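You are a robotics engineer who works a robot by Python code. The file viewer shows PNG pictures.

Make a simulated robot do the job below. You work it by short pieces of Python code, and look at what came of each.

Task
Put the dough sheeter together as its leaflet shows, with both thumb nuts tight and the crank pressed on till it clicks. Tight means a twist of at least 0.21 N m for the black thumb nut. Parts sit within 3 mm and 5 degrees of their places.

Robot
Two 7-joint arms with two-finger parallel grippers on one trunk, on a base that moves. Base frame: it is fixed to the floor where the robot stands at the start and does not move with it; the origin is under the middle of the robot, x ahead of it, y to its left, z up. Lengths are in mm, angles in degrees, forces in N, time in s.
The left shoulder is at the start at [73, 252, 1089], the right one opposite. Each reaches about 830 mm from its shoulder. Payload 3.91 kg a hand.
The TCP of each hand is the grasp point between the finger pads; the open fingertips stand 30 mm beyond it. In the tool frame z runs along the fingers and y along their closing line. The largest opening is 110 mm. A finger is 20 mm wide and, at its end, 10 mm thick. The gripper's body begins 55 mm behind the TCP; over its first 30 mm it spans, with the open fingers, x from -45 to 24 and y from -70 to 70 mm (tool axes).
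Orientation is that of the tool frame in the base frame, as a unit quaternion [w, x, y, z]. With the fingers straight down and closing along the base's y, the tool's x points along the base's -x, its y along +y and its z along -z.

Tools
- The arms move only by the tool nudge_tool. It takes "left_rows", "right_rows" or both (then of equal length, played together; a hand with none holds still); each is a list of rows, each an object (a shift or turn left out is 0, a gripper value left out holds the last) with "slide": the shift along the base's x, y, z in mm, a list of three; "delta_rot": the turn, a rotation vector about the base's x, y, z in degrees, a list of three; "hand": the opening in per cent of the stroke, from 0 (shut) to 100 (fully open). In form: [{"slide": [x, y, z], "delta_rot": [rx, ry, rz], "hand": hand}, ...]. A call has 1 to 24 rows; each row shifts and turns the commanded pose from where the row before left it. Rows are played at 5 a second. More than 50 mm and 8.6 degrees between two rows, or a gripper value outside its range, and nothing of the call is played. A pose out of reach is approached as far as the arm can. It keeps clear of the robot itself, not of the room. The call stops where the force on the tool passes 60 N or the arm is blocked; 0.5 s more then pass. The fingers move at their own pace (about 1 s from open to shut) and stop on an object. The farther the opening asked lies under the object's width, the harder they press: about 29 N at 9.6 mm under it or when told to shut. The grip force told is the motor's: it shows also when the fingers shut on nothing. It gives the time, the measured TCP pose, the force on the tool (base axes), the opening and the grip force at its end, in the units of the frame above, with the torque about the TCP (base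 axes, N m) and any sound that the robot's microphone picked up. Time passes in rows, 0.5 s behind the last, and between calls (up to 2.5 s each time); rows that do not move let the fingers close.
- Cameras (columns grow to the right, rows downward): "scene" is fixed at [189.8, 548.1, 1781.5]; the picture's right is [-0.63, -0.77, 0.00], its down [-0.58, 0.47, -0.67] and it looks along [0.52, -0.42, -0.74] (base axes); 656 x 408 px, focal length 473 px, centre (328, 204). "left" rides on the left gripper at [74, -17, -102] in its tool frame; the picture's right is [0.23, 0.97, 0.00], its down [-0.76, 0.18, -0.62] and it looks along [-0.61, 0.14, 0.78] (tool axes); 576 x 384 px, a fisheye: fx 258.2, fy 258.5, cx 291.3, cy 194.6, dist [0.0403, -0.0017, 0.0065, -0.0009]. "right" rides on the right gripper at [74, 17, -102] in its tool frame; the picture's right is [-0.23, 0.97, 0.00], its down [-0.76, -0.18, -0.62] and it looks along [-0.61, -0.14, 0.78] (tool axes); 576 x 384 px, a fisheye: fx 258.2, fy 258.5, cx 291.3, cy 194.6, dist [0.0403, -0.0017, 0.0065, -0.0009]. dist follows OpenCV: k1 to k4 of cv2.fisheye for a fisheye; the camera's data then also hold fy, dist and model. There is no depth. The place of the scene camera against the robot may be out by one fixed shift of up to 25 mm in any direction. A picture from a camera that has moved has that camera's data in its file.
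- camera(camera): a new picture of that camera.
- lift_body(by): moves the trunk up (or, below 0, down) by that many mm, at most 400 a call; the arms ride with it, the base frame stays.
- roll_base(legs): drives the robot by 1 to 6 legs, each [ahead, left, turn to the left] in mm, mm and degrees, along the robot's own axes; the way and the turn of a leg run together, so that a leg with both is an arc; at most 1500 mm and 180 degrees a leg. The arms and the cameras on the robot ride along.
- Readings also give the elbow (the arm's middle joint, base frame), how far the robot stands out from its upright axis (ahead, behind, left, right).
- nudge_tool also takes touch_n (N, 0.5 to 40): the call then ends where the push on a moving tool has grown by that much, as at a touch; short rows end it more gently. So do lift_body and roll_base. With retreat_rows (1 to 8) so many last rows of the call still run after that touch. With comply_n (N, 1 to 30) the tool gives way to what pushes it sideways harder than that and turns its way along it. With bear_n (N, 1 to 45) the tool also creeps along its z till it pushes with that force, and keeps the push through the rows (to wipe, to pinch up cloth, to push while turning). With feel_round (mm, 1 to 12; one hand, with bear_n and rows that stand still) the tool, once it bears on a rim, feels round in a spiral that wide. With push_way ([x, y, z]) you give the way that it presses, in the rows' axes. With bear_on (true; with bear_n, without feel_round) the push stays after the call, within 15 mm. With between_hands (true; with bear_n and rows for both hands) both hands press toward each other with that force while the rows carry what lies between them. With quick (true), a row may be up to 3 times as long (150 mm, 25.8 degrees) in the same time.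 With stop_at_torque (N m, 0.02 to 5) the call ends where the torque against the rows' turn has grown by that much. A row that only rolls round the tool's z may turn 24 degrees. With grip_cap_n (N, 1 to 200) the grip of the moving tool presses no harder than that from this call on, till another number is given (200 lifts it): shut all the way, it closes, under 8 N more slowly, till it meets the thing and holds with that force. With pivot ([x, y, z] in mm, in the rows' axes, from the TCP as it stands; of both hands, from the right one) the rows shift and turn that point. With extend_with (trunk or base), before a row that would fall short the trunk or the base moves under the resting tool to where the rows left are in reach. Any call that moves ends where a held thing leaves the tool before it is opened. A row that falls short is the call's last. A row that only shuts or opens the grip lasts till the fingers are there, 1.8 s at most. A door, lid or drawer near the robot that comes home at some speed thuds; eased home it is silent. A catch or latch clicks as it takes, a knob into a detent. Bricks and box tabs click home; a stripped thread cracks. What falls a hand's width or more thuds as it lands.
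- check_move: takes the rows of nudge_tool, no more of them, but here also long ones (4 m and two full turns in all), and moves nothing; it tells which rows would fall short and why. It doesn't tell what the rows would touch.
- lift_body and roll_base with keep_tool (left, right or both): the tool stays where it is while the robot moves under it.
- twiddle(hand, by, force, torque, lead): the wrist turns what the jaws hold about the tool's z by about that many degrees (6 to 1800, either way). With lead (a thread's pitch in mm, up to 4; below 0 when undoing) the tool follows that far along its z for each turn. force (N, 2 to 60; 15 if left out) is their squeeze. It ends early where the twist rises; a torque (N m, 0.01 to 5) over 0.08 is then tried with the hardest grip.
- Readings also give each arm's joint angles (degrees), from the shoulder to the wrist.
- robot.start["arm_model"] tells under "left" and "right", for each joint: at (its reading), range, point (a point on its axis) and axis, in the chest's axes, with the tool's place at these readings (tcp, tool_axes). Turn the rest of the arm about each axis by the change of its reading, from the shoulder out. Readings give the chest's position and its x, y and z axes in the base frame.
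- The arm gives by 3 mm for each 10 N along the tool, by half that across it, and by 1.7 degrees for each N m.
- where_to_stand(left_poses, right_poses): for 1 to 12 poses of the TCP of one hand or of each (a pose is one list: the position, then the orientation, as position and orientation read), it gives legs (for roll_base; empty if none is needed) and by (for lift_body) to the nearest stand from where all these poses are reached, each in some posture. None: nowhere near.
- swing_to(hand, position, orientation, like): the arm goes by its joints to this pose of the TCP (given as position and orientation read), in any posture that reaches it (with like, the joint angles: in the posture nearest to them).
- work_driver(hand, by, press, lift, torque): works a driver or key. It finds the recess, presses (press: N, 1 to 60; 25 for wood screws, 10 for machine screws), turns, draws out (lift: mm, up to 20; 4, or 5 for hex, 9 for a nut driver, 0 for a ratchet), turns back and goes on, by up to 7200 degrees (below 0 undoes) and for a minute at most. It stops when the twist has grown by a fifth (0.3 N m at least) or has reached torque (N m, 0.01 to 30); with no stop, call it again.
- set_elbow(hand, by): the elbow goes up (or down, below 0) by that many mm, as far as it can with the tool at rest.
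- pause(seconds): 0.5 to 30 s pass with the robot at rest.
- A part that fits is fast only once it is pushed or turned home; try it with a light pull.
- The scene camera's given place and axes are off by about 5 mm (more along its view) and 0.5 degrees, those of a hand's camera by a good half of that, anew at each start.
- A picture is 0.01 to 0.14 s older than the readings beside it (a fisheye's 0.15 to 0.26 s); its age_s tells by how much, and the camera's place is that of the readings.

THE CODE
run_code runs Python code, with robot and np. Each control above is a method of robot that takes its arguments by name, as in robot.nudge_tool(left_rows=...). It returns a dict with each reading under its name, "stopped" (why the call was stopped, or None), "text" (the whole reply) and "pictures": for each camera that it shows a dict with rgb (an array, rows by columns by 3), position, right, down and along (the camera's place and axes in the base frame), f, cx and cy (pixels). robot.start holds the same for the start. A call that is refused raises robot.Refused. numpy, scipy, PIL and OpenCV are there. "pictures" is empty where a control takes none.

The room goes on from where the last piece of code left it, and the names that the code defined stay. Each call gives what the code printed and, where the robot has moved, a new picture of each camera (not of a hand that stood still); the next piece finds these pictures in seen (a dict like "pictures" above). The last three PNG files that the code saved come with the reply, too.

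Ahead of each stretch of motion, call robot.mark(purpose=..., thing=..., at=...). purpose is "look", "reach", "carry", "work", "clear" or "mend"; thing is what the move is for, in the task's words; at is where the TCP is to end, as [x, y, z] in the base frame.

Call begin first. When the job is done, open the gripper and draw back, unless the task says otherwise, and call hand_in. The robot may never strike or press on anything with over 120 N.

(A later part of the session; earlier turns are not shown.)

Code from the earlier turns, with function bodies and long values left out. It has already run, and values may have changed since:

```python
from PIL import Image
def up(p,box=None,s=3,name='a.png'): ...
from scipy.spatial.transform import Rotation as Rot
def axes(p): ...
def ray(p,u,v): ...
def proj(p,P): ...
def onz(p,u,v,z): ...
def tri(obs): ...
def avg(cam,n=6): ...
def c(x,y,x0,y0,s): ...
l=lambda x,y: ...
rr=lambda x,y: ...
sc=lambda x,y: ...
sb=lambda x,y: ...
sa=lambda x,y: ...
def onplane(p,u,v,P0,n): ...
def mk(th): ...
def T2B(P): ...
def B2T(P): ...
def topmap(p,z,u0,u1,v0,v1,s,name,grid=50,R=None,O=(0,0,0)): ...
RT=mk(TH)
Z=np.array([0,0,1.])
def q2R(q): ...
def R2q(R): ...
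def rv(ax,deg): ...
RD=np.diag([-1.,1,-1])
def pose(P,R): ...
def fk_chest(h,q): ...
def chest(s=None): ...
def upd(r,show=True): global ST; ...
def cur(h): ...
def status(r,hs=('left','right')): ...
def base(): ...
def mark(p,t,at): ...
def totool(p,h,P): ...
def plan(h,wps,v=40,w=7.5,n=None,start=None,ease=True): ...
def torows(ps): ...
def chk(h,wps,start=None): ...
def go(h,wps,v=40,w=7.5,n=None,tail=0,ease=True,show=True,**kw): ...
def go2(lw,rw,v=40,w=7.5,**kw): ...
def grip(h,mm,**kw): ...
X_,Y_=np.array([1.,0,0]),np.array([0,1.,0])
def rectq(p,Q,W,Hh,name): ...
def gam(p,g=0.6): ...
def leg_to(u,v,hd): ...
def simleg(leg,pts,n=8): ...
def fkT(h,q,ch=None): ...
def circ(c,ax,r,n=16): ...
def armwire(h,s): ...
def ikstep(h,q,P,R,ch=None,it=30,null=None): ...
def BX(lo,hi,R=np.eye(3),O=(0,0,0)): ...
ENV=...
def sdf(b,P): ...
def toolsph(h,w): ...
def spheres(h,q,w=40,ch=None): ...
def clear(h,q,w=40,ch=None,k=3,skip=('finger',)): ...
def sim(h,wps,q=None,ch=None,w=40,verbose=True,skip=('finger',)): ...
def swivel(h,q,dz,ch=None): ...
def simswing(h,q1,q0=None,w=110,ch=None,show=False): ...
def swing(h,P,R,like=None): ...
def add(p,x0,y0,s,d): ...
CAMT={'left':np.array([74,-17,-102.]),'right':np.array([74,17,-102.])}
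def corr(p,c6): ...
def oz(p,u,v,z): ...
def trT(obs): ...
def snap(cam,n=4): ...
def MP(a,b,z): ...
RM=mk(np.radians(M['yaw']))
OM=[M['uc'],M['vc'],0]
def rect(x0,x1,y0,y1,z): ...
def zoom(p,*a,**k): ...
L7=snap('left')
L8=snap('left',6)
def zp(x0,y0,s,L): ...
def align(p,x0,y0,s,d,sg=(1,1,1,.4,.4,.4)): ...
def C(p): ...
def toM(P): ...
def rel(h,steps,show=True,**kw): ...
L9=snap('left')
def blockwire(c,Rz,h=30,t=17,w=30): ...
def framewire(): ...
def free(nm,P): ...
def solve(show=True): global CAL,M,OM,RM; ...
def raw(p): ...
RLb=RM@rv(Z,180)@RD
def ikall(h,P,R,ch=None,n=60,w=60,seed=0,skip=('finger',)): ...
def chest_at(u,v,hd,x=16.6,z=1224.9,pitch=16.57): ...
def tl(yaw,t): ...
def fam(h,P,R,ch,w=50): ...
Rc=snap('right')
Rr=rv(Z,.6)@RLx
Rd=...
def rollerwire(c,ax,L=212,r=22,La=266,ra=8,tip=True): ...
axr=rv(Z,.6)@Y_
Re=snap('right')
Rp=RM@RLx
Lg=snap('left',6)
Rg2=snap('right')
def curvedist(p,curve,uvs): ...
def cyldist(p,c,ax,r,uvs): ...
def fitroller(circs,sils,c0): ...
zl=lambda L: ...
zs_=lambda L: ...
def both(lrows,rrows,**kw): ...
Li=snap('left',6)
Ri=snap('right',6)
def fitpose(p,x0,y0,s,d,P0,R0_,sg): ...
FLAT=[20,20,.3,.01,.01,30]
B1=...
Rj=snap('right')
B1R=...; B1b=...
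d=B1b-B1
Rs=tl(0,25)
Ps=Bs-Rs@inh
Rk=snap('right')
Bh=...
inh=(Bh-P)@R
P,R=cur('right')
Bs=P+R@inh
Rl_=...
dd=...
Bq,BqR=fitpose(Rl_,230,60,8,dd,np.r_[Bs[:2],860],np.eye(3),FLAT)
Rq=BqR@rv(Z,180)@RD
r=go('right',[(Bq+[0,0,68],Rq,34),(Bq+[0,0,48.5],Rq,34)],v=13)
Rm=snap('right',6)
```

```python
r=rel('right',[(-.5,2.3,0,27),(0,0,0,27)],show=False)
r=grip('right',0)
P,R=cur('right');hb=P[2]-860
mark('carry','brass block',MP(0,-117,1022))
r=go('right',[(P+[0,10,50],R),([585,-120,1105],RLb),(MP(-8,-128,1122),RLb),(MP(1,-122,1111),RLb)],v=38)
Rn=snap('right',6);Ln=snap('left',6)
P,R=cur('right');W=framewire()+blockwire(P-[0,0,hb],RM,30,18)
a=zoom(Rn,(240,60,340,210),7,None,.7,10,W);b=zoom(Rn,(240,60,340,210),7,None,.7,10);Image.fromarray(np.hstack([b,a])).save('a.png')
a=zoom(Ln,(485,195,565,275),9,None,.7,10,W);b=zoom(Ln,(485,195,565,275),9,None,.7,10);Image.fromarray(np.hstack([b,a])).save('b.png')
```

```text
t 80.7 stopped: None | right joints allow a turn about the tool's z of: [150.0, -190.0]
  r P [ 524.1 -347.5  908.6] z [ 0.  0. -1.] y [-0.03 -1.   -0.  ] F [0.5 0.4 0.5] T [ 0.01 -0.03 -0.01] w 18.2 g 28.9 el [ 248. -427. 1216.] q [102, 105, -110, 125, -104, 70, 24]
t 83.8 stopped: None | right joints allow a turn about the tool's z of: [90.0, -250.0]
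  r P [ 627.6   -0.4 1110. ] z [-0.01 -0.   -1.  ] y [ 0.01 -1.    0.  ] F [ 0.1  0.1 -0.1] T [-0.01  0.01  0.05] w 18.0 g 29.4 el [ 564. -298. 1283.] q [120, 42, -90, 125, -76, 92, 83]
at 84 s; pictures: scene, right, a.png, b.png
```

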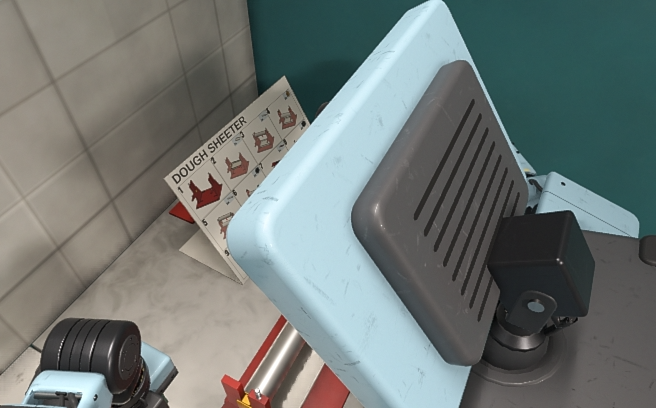

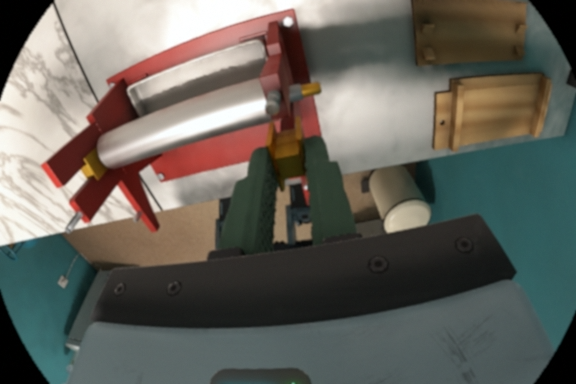

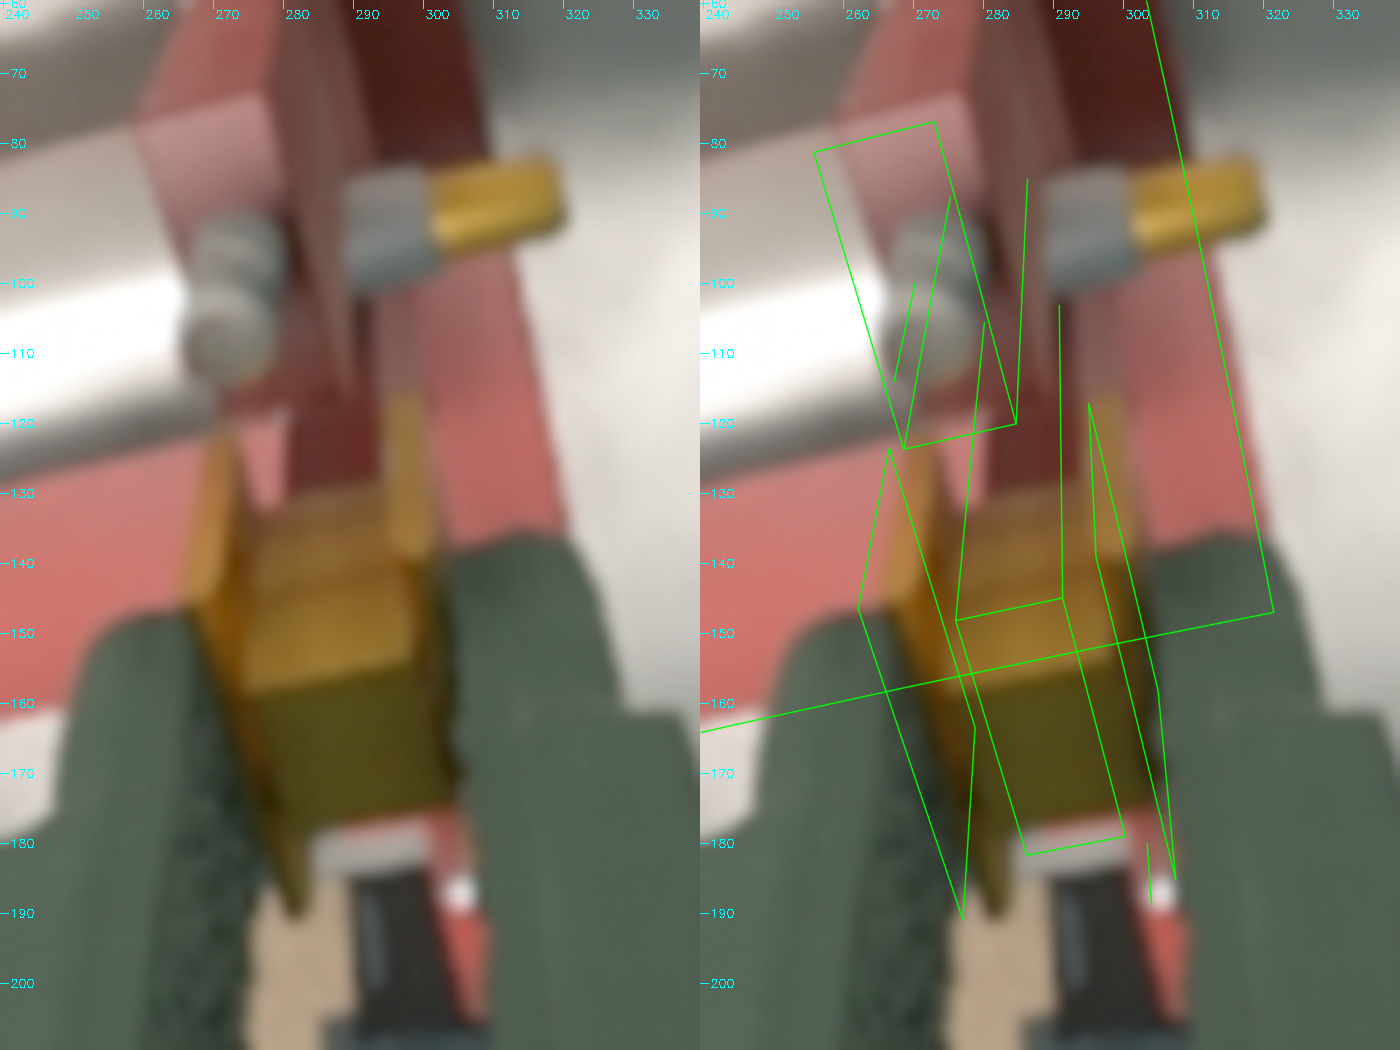

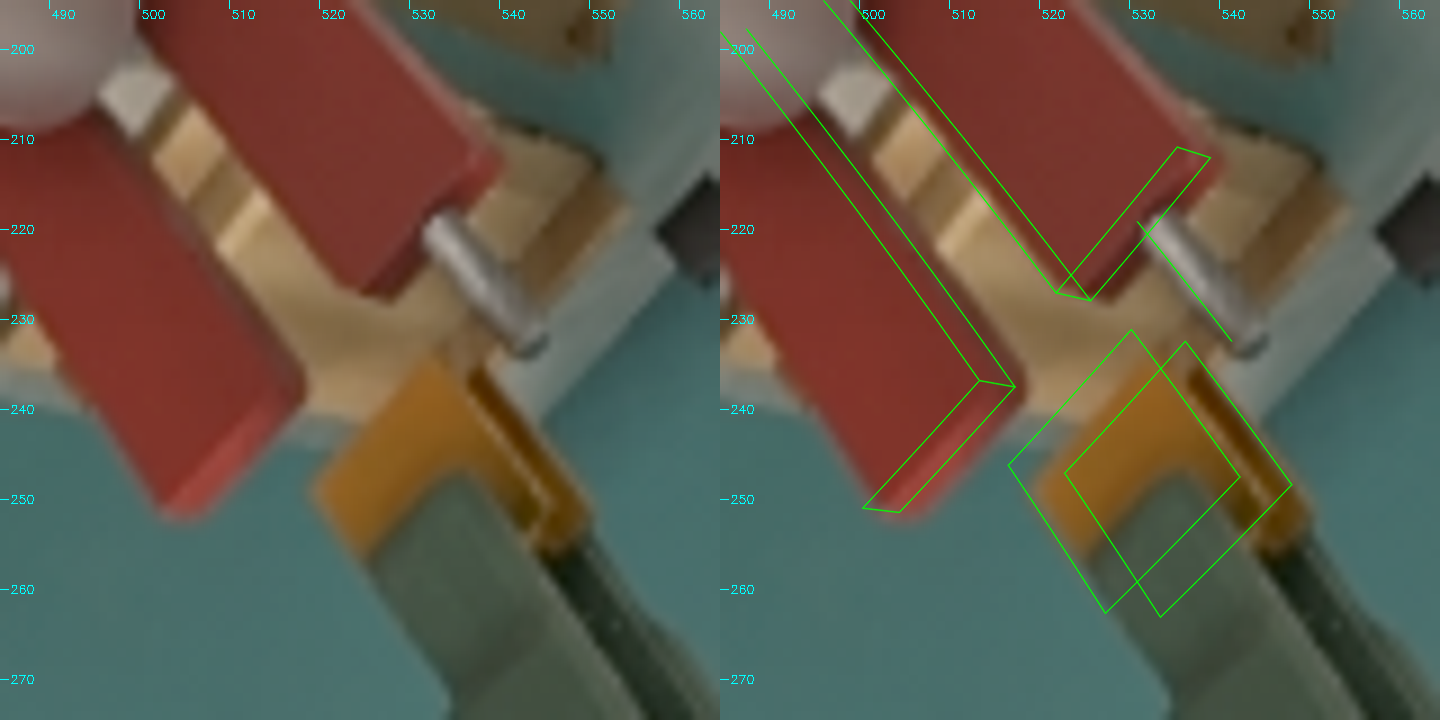

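```python
CAMN={}
for h in('left','right'):
    p=robot.start['pictures'][h];Rt=q2R(robot.start[h+'_orientation']);CAMN[h]=((np.array(p['position'])-robot.start[h+'_position'])@Rt,axes(p)@Rt)
def tcp_of(p):
    t,A=CAMN[p['cam']];Rt=Rot.from_matrix(axes(p).T@A).as_matrix();return B2T(np.array(p['position'])-Rt@t),RT.T@Rt
for p in (Rn,Rm,Rl_,Rk,Rj,Ri,Li,L9): 
    a,b=tcp_of(p);print(a-p['P'],np.degrees(Rot.from_matrix(b@p['R'].T).as_rotvec()))
Bp,BR=fitpose(Rn,240,60,7,{(15,9,0):(208,432),(15,-9,0):(420,393),(15,9,30):(181,603),(15,-9,30):(439,550),(-15,9,30):(285,924)},P-[0,0,hb],RM,[3,3,3,.5,.5,1])
Sp,SR=fitpose(Rn,240,60,7,{(40,5.8,0):(133,122),(40,-5.8,0):(264,92),(9.7,5.8,0):(228,422),(9.7,-5.8,0):(347,397),(25.8,0,26):(228,347)},MP(0,-117,1047.7),RM,[5,5,3,.01,.01,.5])
print(Sp-Bp)
Bp,BR=fitpose(Rn,240,60,7,{(15,9,0):(208,432),(15,-9,0):(420,393),(15,9,30):(181,603),(15,-9,30):(439,550),(-15,9,30):(285,924)},P-[0,0,hb-3],RM,[3,3,.5,.5,.5,1])
Sp,SR=fitpose(Rn,240,60,7,{(40,5.8,0):(133,122),(40,-5.8,0):(264,92),(9.7,5.8,0):(228,422),(9.7,-5.8,0):(347,397),(25.8,0,26):(228,347)},MP(0,-117,1047.7),RM,[5,5,.5,.01,.01,.5])
print(Sp-Bp)
align(Ln,485,195,9,{'po,-bo,zt':(505,162),'sl,-bo,zt':(388,303),'sl,-bi,zt':(348,293),'-sl,-bo,zt':(308,392),'-po,-bi,zt':(158,514),'-po,-bo,zt':(198,521),'st,-bm,zst':(527,343)})
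zoom(Ln,(485,195,565,275),9,'b.png',.7,10,framewire()+blockwire(MP(0,-117,1047.7)+Bp-Sp,RM,30,18))
```

```text
[ 0.22 -4.7   0.24] [-0.04 -0.16  0.21]
[ 0.29 -4.5   0.37] [-0.05 -0.2   0.04]
[ 0.16 -4.69  1.61] [ 0.07 -0.2   0.15]
[ 2.62 -1.13  2.08] [ 0.23 -0.06  0.11]
[ 3.42 -1.84  0.18] [0.22 0.09 0.22]
[ 3.63 -2.15  3.07] [ 0.2   0.34 -0.03]
[-3.44 -1.06 -1.23] [0.1  0.06 0.02]
[-2.77 -0.22  0.25] [ 0.22 -0.    0.06]
fit [ 629.9   -3.2 1065.9] rot [ 0.1 -0.2 -0.8] rms 0.36
fit [ 629.1    1.1 1047.6] rot [0.  0.  0.2] rms 0.31
[ -0.89   4.34 -18.3 ]
fit [ 629.4   -3.  1064.7] rot [ 0.1 -0.3 -0.8] rms 0.47
fit [ 629.1    1.1 1047.7] rot [0.  0.  0.2] rms 0.31
[ -0.31   4.17 -17.06]
align [-0.09  0.06  0.14 -0.27  0.3  -0.12] rms 0.23635850716554008
at 84 s; pictures: b.png
```

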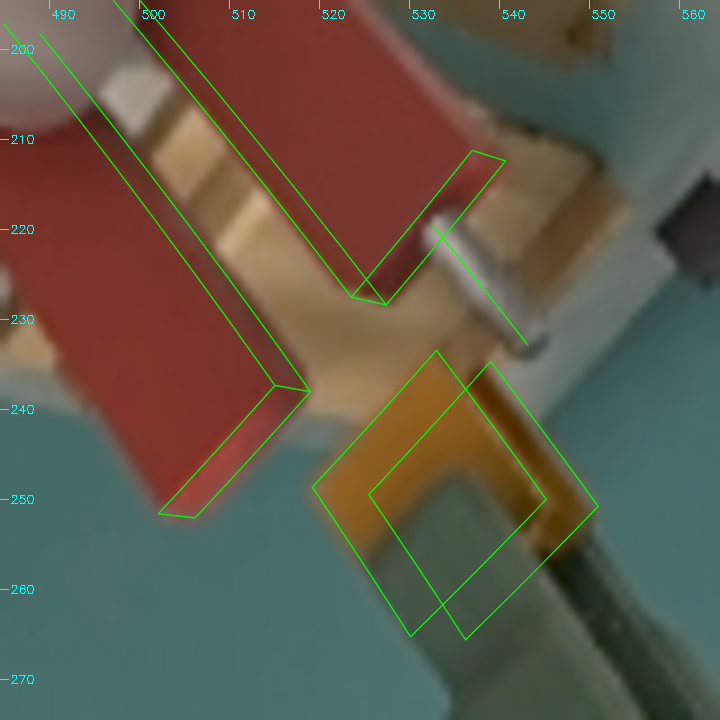

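```python
for h in CAMN: CAMN[h]=(CAMT[h],CAMN[h][1])
for p in (Rn,Rm,Rl_,Rk,Rj,Ri,Rg2,Rd,Re,Rc,Li,L9,L8,L7,Lg):
    a,b=tcp_of(p);print(p['cam'],a-p['P'],end=' | ')
print()
r=rel('right',[(-.3,2.1,-4,None,(0,0,.4)),(-.3,2.1,-4,None,(0,0,.4))]+[(0,0,-3)]*4+[(0,0,-5)]*13+[(0,0,-2.8)]*5,touch_n=6)
print(cur('right')[0]-P+Bp)
```

```text
right [ 0.37 -1.55  0.58] | right [ 0.54 -1.35  0.73] | right [ 0.28 -1.53  1.95] | right [-0.53 -0.81  2.33] | right [ 0.32 -1.22  0.42] | right [ 0.47 -1.85  3.32] | right [-1.63 -1.87 -0.79] | right [ 1.29 -1.41  0.74] | right [ 0.21 -1.98  0.61] | right [-0.56 -0.63  0.42] | left [-2.61 -0.39  0.03] | left [-1.76  0.14  1.51] | left [-1.43 -0.4   1.53] | left [-0.97 -2.86  1.72] | left [-1.47  0.79 -0.94] | 
t 88.8 stopped: stopped in row 23 (right hand): the force on the tool changed by as much as was asked; the commanded pose now lies on the row's line, as far along as the tool got | right joints allow a turn about the tool's z of: [80.0, -250.0] / stopped in row 23 (right hand): the force on the tool changed by as much as was asked; the commanded pose now lies on the row's line, as far along as the tool got
  r P [ 626.7    4.1 1021.7] z [-0.01 -0.   -1.  ] y [ 0.02 -1.    0.  ] F [ 0.8 -0.7  0.1] T [ 0.01 -0.05 -0.03] w 18.0 g 29.1 el [ 575. -300. 1242.] q [111, 42, -97, 127, -89, 85, 84]
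[628.48   1.4  976.45]
at 89 s; pictures: scene, right
```

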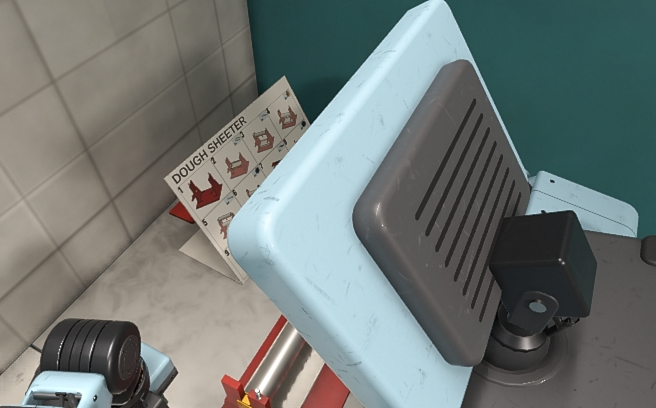

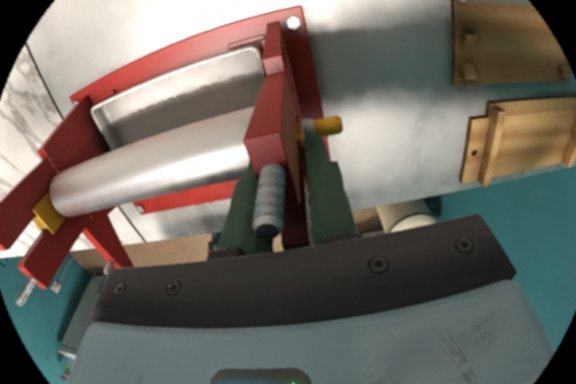

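```python
mark('clear','brass block',MP(0,-125,1115))
r=grip('right',32)
P,R=cur('right')
mark('reach','plain roller',[723,-276,896])
wp=[(P+[0,0,65],R),(P+[0,-25,100],R),([700,-220,1050],Rr,62),([723,-276,960],Rr,62)]
q=sim('right',wp+[([723,-276,896],Rr)],w=62)
r=go('right',wp,v=36,w=8.2)
Ro=snap('right');Lo=snap('left');Lo['adj']=Ln['adj']
zoom(Ro,(150,0,480,260),4,'a.png',.8,20,rollerwire([722,-280,879.5],axr,210,22.5,tip=False)+[circ(np.array([722,-240,879.5]),axr,22.5)])
zoom(Lo,(340,130,576,290),6,'b.png',.8,10,blockwire(MP(0,117,972.5),RM,30,18)+blockwire(MP(0,-117,972.5),RM,30,18))
```

```text
t 89.4 stopped: None | right joints allow a turn about the tool's z of: [80.0, -250.0]
  r P [ 626.7    3.2 1022.6] z [-0.01 -0.   -1.  ] y [ 0.02 -1.    0.  ] F [-0.2  0.3 -0.1] T [-0.    0.02 -0.03] w 31.9 g 0.0 el [ 573. -298. 1242.] q [111, 42, -97, 127, -89, 85, 84]
r [627.0, 3.0, 1088.0] q [118, 42, -92, 126, -79, 90, 83] err 0.0 el [568.0, -299.0, 1273.0] path (13, 'body', 'studR') end [(67, 'body', 'studR'), (93, 'body', 'cheekR')]
r [627.0, -22.0, 1123.0] q [121, 46, -89, 126, -74, 94, 79] err 0.2 el [549.0, -318.0, 1286.0] path (76, 'body', 'studR') end [(102, 'body', 'studR'), (128, 'body', 'cheekR')]
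r [700.0, -220.0, 1050.0] q [110, 70, -91, 111, -88, 92, -49] err 0.1 el [450.0, -400.0, 1230.0] path (84, 'body', 'studR') end [(95, 'elbow', 'side'), (155, 'cam', 'studR')]
r [723.0, -276.0, 960.0] q [101, 70, -96, 100, -93, 80, -61] err 0.0 el [447.0, -401.0, 1206.0] path (93, 'elbow', 'side') end [(94, 'elbow', 'side'), (105, 'body', 'leafsup')]
r [723.0, -276.0, 896.0] q [95, 67, -99, 96, -96, 71, -61] err 0.1 el [456.0, -395.0, 1187.0] path (44, 'body', 'rollers') end [(44, 'body', 'rollers'), (76, 'body', 'leaf')]
t 93.5 stopped: None | right joints allow a turn about the tool's z of: [230.0, -110.0]
  r P [ 722.9 -275.9  960.7] z [ 0.    0.01 -1.  ] y [1.   0.02 0.  ] F [-0.1  0.8  0. ] T [ 0.02  0.04 -0.03] w 62.0 g 0.0 el [ 448. -402. 1202.] q [101, 70, -96, 100, -93, 80, -61]
at 93 s; pictures: scene, right, a.png, b.png
```

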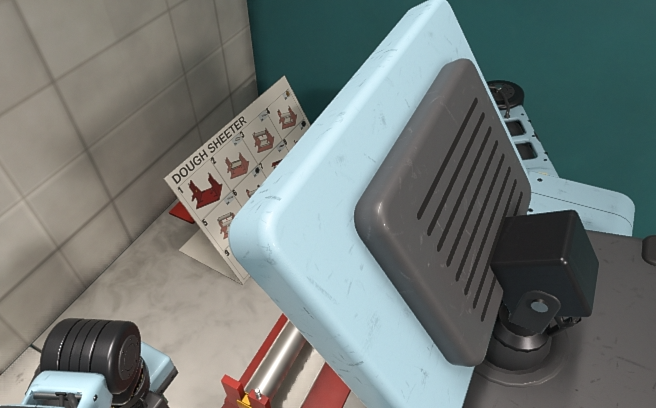

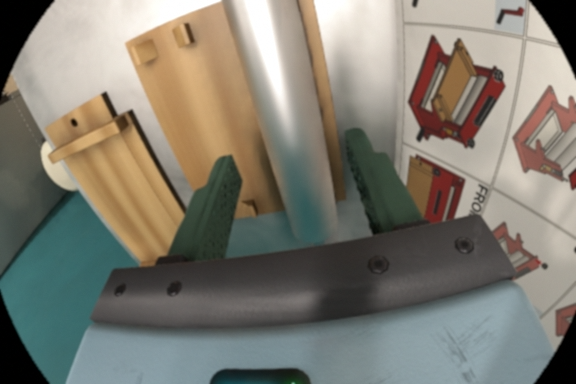

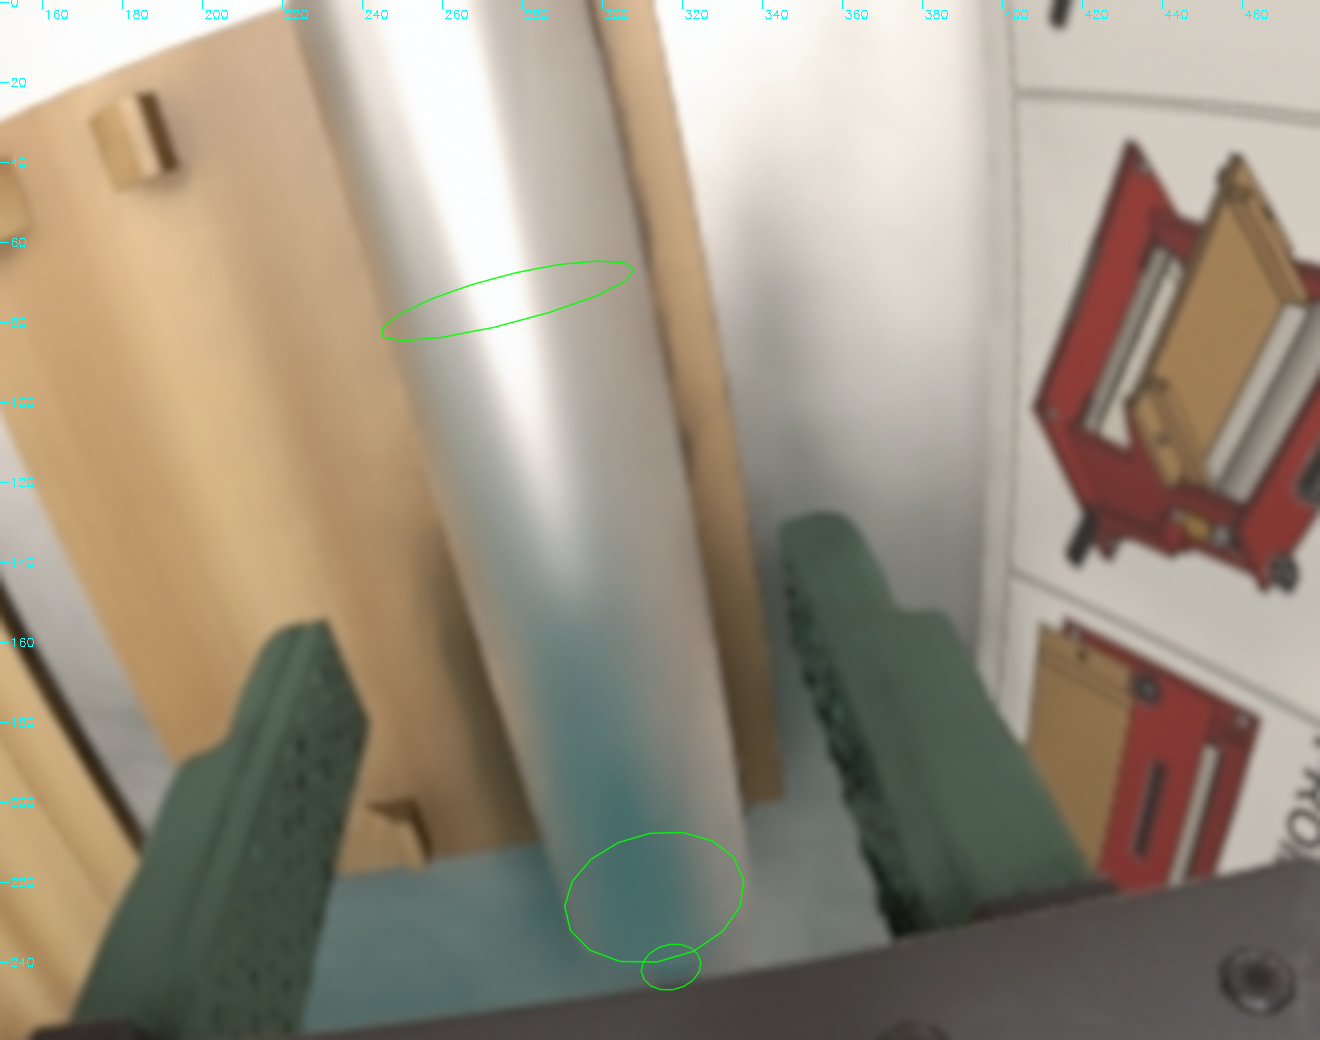

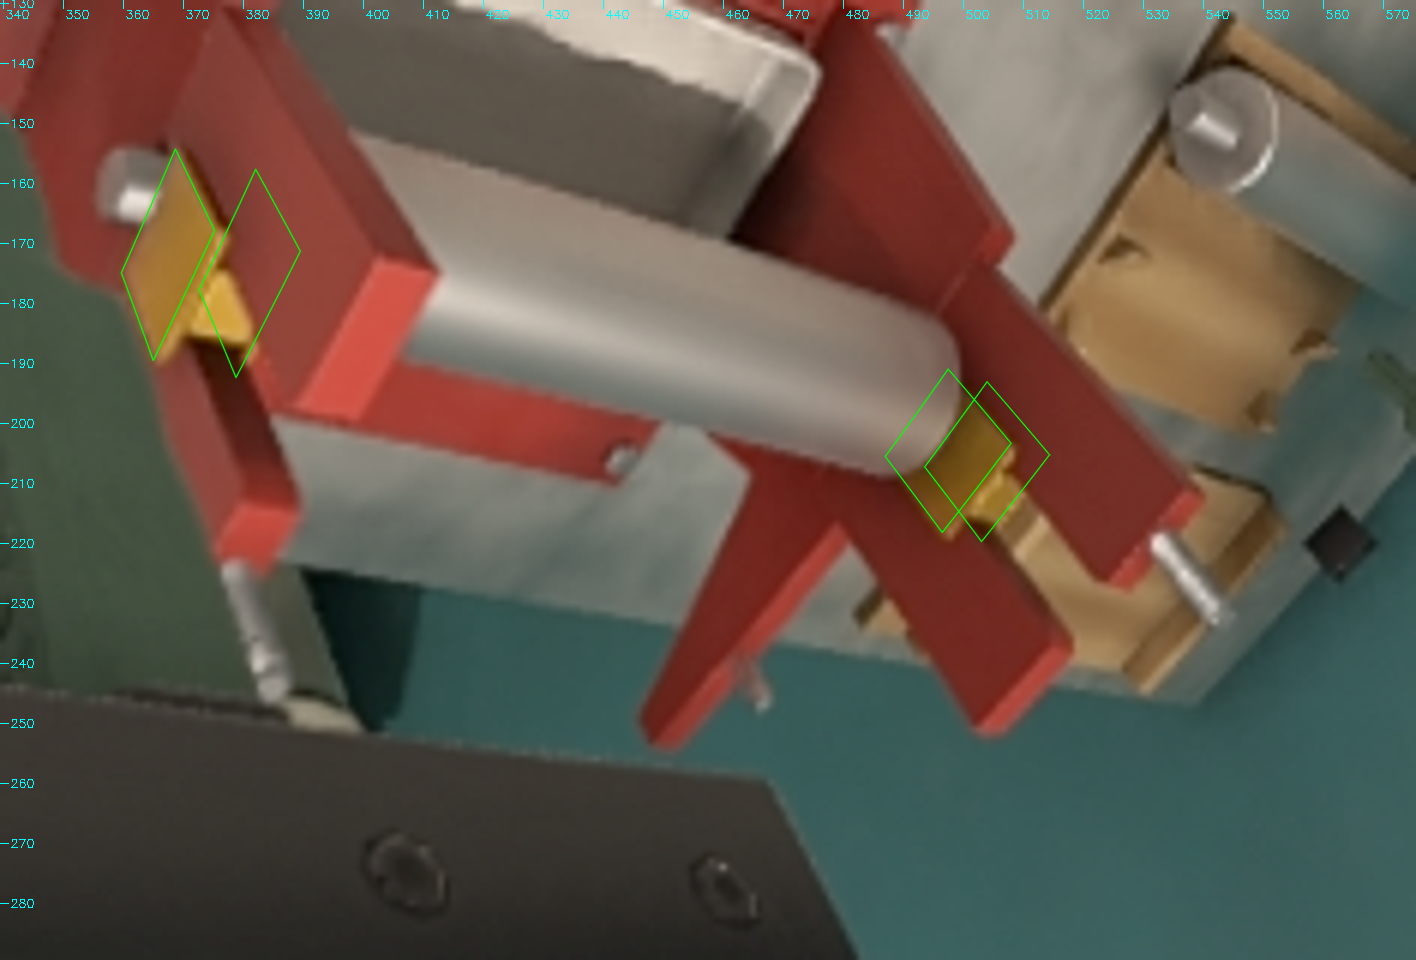

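```python
r=go('right',[([723,-278,896],Rr,62)],v=20)
r=grip('right',0)
hr=cur('right')[0][2]-879.5
mark('carry','plain roller',MP(0,0,1028))
r=go('right',[([715,-272,960],Rr),([670,-235,1070],Rp),([640,-160,1125],Rp),(MP(1,-30,1128),Rp),(MP(1.3,-4,1118),Rp),(MP(1.3,-4,1090),Rp)],v=35)
Lp=snap('left',6);scp=snap('scene')
P,R=cur('right');print(toM(P))
align(Lp,340,130,6,{'po,bo,zt':(377,256),'po,bi,zt':(441,272),'sl,bo,zt':(295,408),'sl,bi,zt':(358,421),'-sl,bo,zt':(239,503),'-sl,bi,zt':(301,511),'sh,-bo,zs':(1016,237),'po,-bo,zt':(1206,497),'sl,-bo,zt':(1128,592),'-sl,-bo,zt':(1075,651),'-po,-bi,zt':(975,733),'st,-bm,zst':(1221,618),'-st,bm,zst':(273,692)})
W=rollerwire(MP(0,0,P[2]-hr),RM@Y_,210,22.5,tip=False)
zoom(Lp,(350,130,576,300),6.5,'a.png',.8,10,W);zoom(Lp,(350,130,576,300),6.5,'b.png',.8,10);zoom(scp,(200,330,300,408),10,'c.png',.8,10,W)
```

```text
t 94.8 stopped: None | right joints allow a turn about the tool's z of: [230.0, -110.0]
  r P [ 721.4 -278.3  896.2] z [-0.   -0.01 -1.  ] y [ 1.    0.01 -0.  ] F [-0.2 -0.9  0.2] T [0.03 0.01 0.02] w 62.0 g 0.1 el [ 453. -393. 1185.] q [94, 67, -98, 96, -97, 72, -60]
t 95.7 stopped: None | right joints allow a turn about the tool's z of: [230.0, -110.0]
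  r P [ 721.4 -278.3  896.2] z [-0.   -0.01 -1.  ] y [ 1.    0.01 -0.  ] F [ 0.  -0.2  0.1] T [-0.03  0.01 -0.02] w 44.8 g 29.9 el [ 453. -393. 1185.] q [94, 67, -98, 96, -97, 72, -60]
t 99.8 stopped: None | right joints allow a turn about the tool's z of: [170.0, -170.0]
  r P [ 629.2  118.3 1089.7] z [ 0.  0. -1.] y [1.   0.01 0.  ] F [-1.1 -0.3 -8.5] T [ 0.01 -0.    0.02] w 44.8 g 29.0 el [ 623. -189. 1275.] q [116, 21, -89, 115, -80, 90, 4]
[   3.08   -2.93 1089.7 ]
align [-0.53  2.09  0.89  0.1  -0.01 -0.07] rms 0.4097947046130573
at 100 s; pictures: scene, right, a.png, b.png, c.png
```

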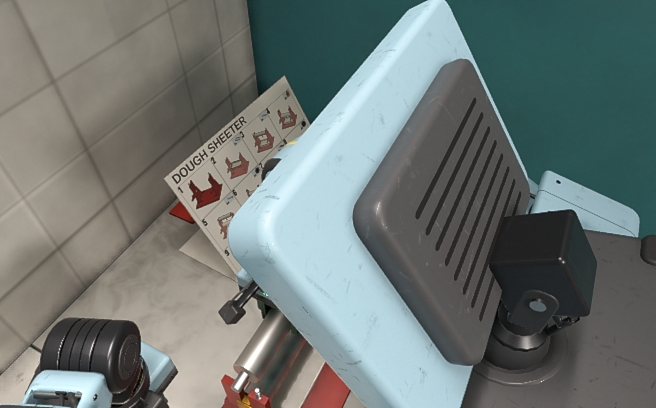

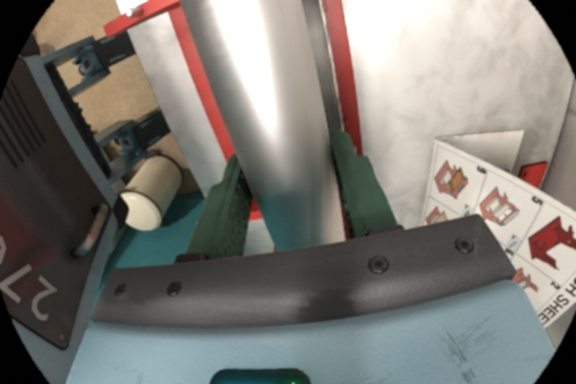

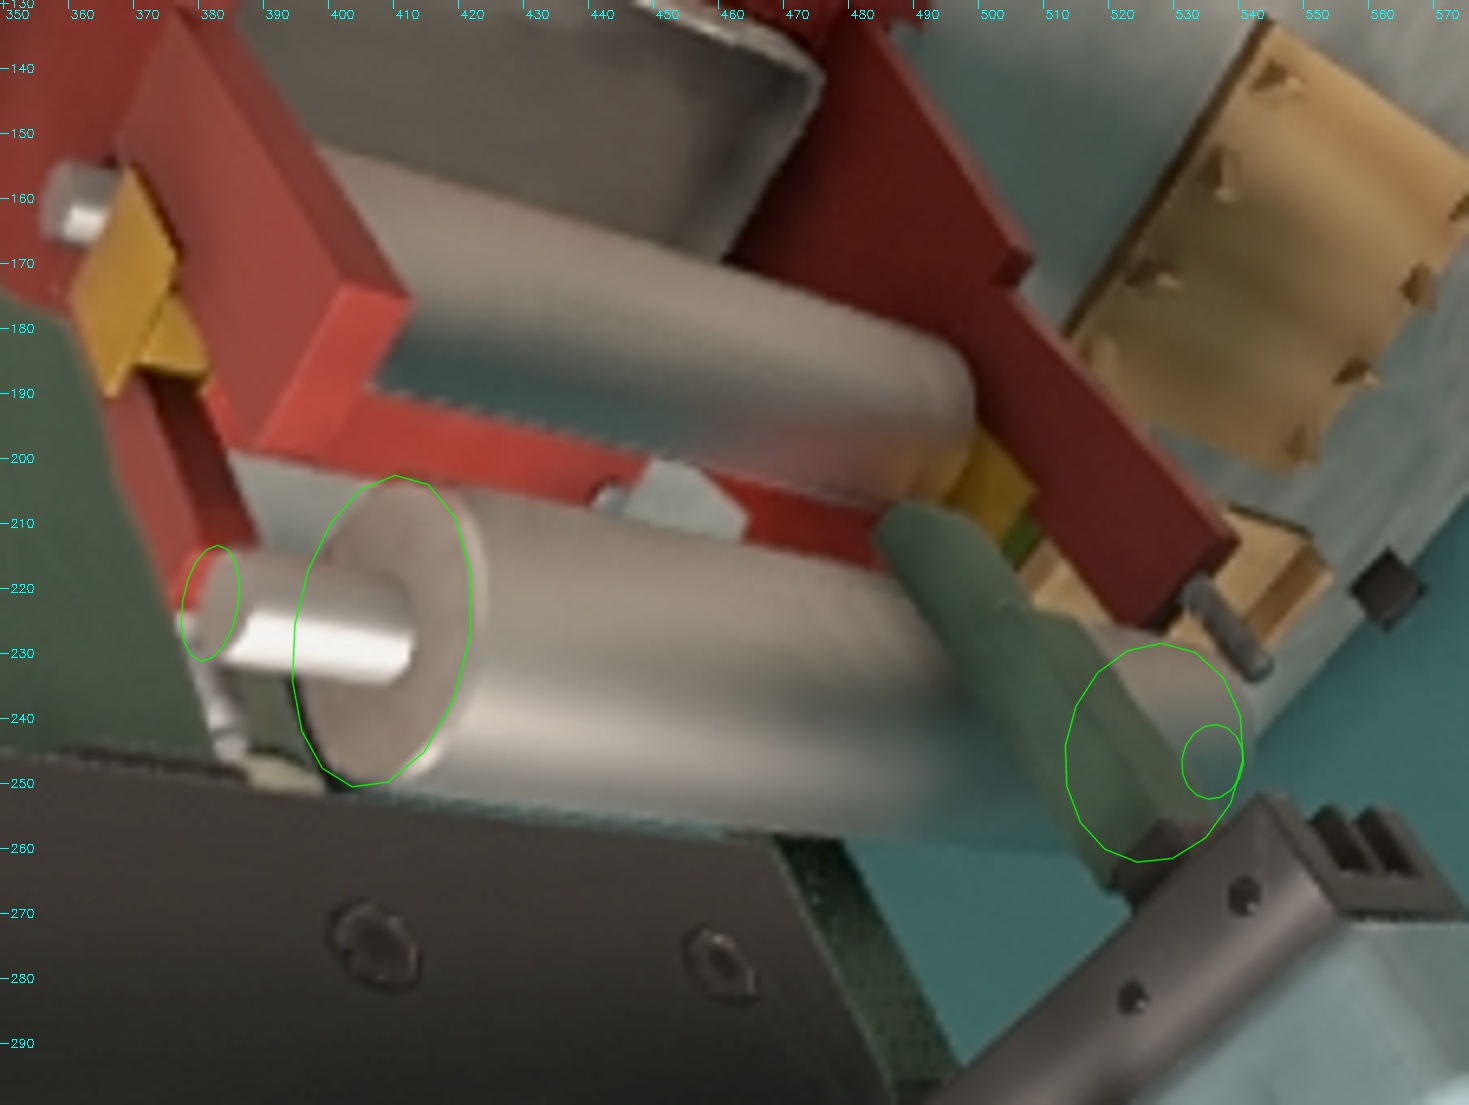

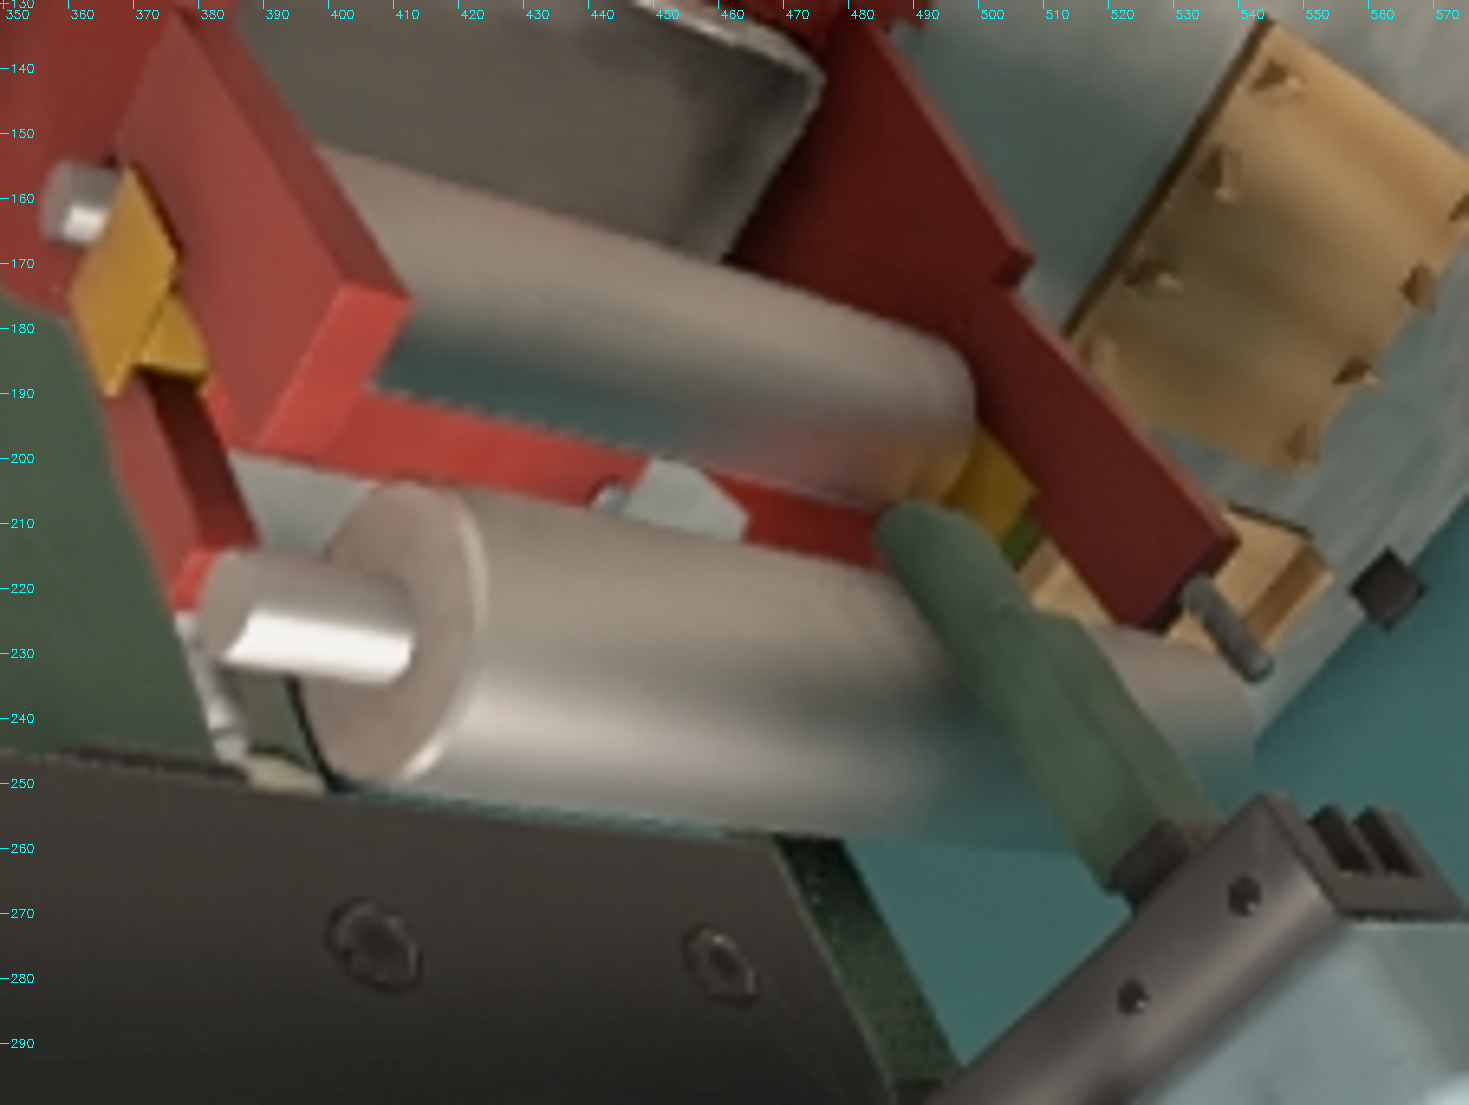

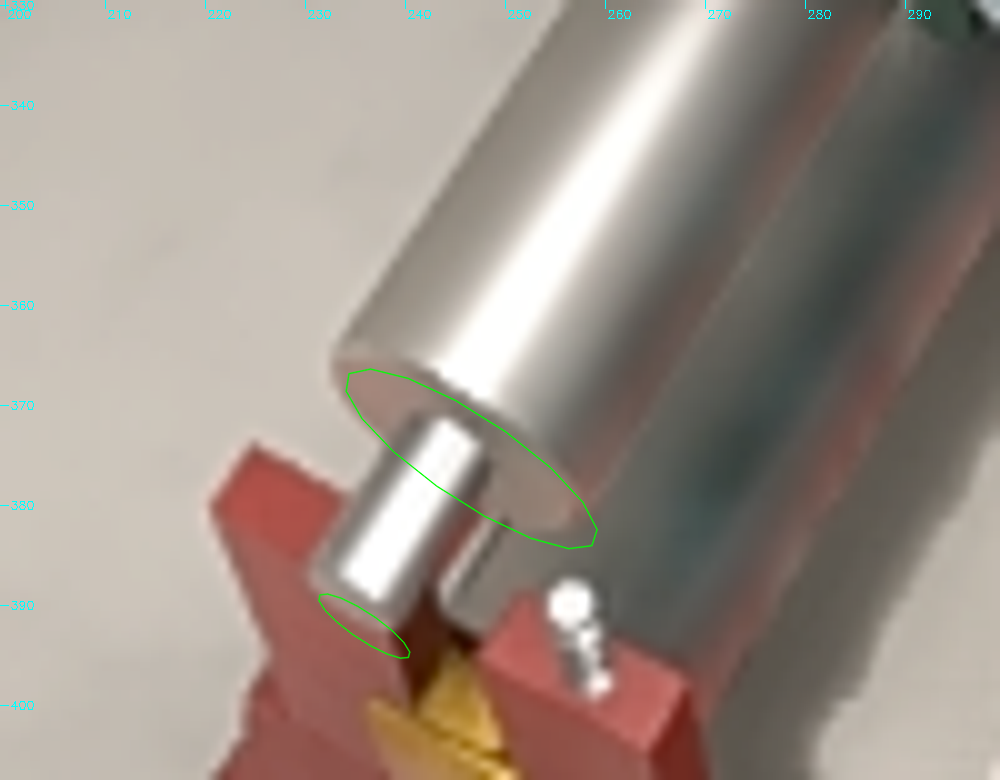

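```python
x=fitroller([(Lp,104.7,22,zl([(335,535),(365,497),(405,481),(460,505),(480,590),(468,690),(425,765),(365,782),(315,745),(300,690)])),(Lp,-104.3,22.5,zl([(1215,652),(1245,695),(1256,745),(1250,790)])),(scp,104.5,22.2,zs_([(333,365),(365,420),(540,530),(572,515),(400,365),(450,385),(530,445)])),(scp,132.5,8,zs_([(310,575),(345,612),(392,627)]))],
 [(Lp,22.5,zl([(520,503),(650,527),(800,558),(1120,625),(500,798),(700,823),(950,845)])),(scp,22.5,zs_([(563,0),(450,172),(350,325)]))],np.array([0,0,P[2]-hr]))
if np.abs(x[:2]).max()<5:
    d=(-x[0]/2,-x[1]/2,-3,None,(-x[4]/2,0,-x[3]/2))
    r=rel('right',[d,d]+[(0,0,-4)]*12+[(0,0,-2.5)]*8,touch_n=10)
    print(toM(MP(*x[:3])+cur('right')[0]-P))
```

```text
roller [   2.59    0.38 1075.32    0.2     0.11] rms 0.4984849288715978 sd [0.28 0.33 0.38 0.15 0.2 ]
t 104.2 stopped: stopped in row 20 (right hand): the force on the tool changed by as much as was asked; the commanded pose now lies on the row's line, as far along as the tool got | right joints allow a turn about the tool's z of: [170.0, -170.0] / stopped in row 20 (right hand): the force on the tool changed by as much as was asked; the commanded pose now lies on the row's line, as far along as the tool got
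  r P [ 627.   118.7 1026.9] z [ 0. -0. -1.] y [1.   0.01 0.  ] F [ 0.8  1.9 -9.1] T [ 0.04  0.01 -0.07] w 44.8 g 28.9 el [ 623. -185. 1240.] q [110, 21, -94, 117, -88, 86, 5]
[   0.38    0.81 1012.52]
at 104 s; pictures: scene, right
```

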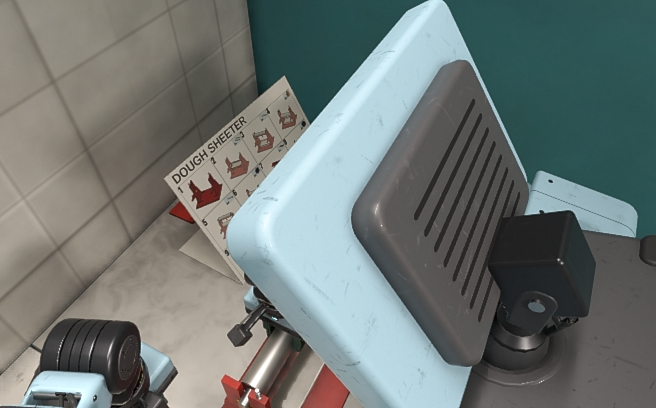

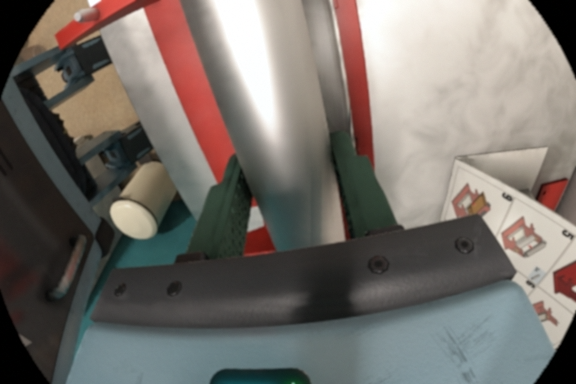

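```python
r=rel('right',[(0,0,-2.2),(0,0,0)],show=False)
mark('clear','plain roller',MP(0,0,1125))
r=grip('right',62)
ENV['rollers']=BX([600,-370,853],[760,-170,868]);ENV['mroll']=BX([-22.5,-105,942],[22.5,105,1035],RM,OM)
P,R=cur('right')
K2=np.array([579,-531,850.6]);Rw=tl(-8,25);Pb=K2+[0,0,20]-20*Rw[:,2]
mark('reach','black block',Pb)
wp=[(P+[0,-5,65],R),([615,20,1135],R),([600,-120,1120],R,50),([585,-420,1010],Rw,50),(Pb-35*Rw[:,2],Rw,50)]
r=go('right',wp,v=42)
Rq_=snap('right',6);Lq=snap('left');Lq['adj']=Lp['adj']
zoom(Rq_,(230,60,370,180),7,'a.png',.5,10,blockwire(K2,rv(Z,-8),26,18))
zoom(Lq,(340,130,576,290),6,'b.png',.8,10,rollerwire(MP(0,0,1012.5),RM@Y_,210,22.5,tip=False))
```

```text
t 105.7 stopped: None | right joints allow a turn about the tool's z of: [170.0, -170.0]
  r P [ 627.3  118.8 1027.1] z [ 0. -0. -1.] y [1.   0.01 0.  ] F [ 0.3 -0.3  0.4] T [ 0.   -0.02 -0.01] w 61.7 g 0.1 el [ 623. -185. 1240.] q [110, 21, -94, 116, -88, 86, 5]
t 110.2 stopped: None | right joints allow a turn about the tool's z of: [240.0, -100.0]
  r P [ 581.4 -508.3  919.4] z [-0.06 -0.41 -0.91] y [ 0.99 -0.14 -0.  ] F [-0.3  0.6  1.3] T [ 0.    0.01 -0.01] w 49.7 g 0.1 el [ 308. -433. 1212.] q [91, 95, -97, 101, -118, 76, -67]
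at 110 s; pictures: scene, right, a.png, b.png
```

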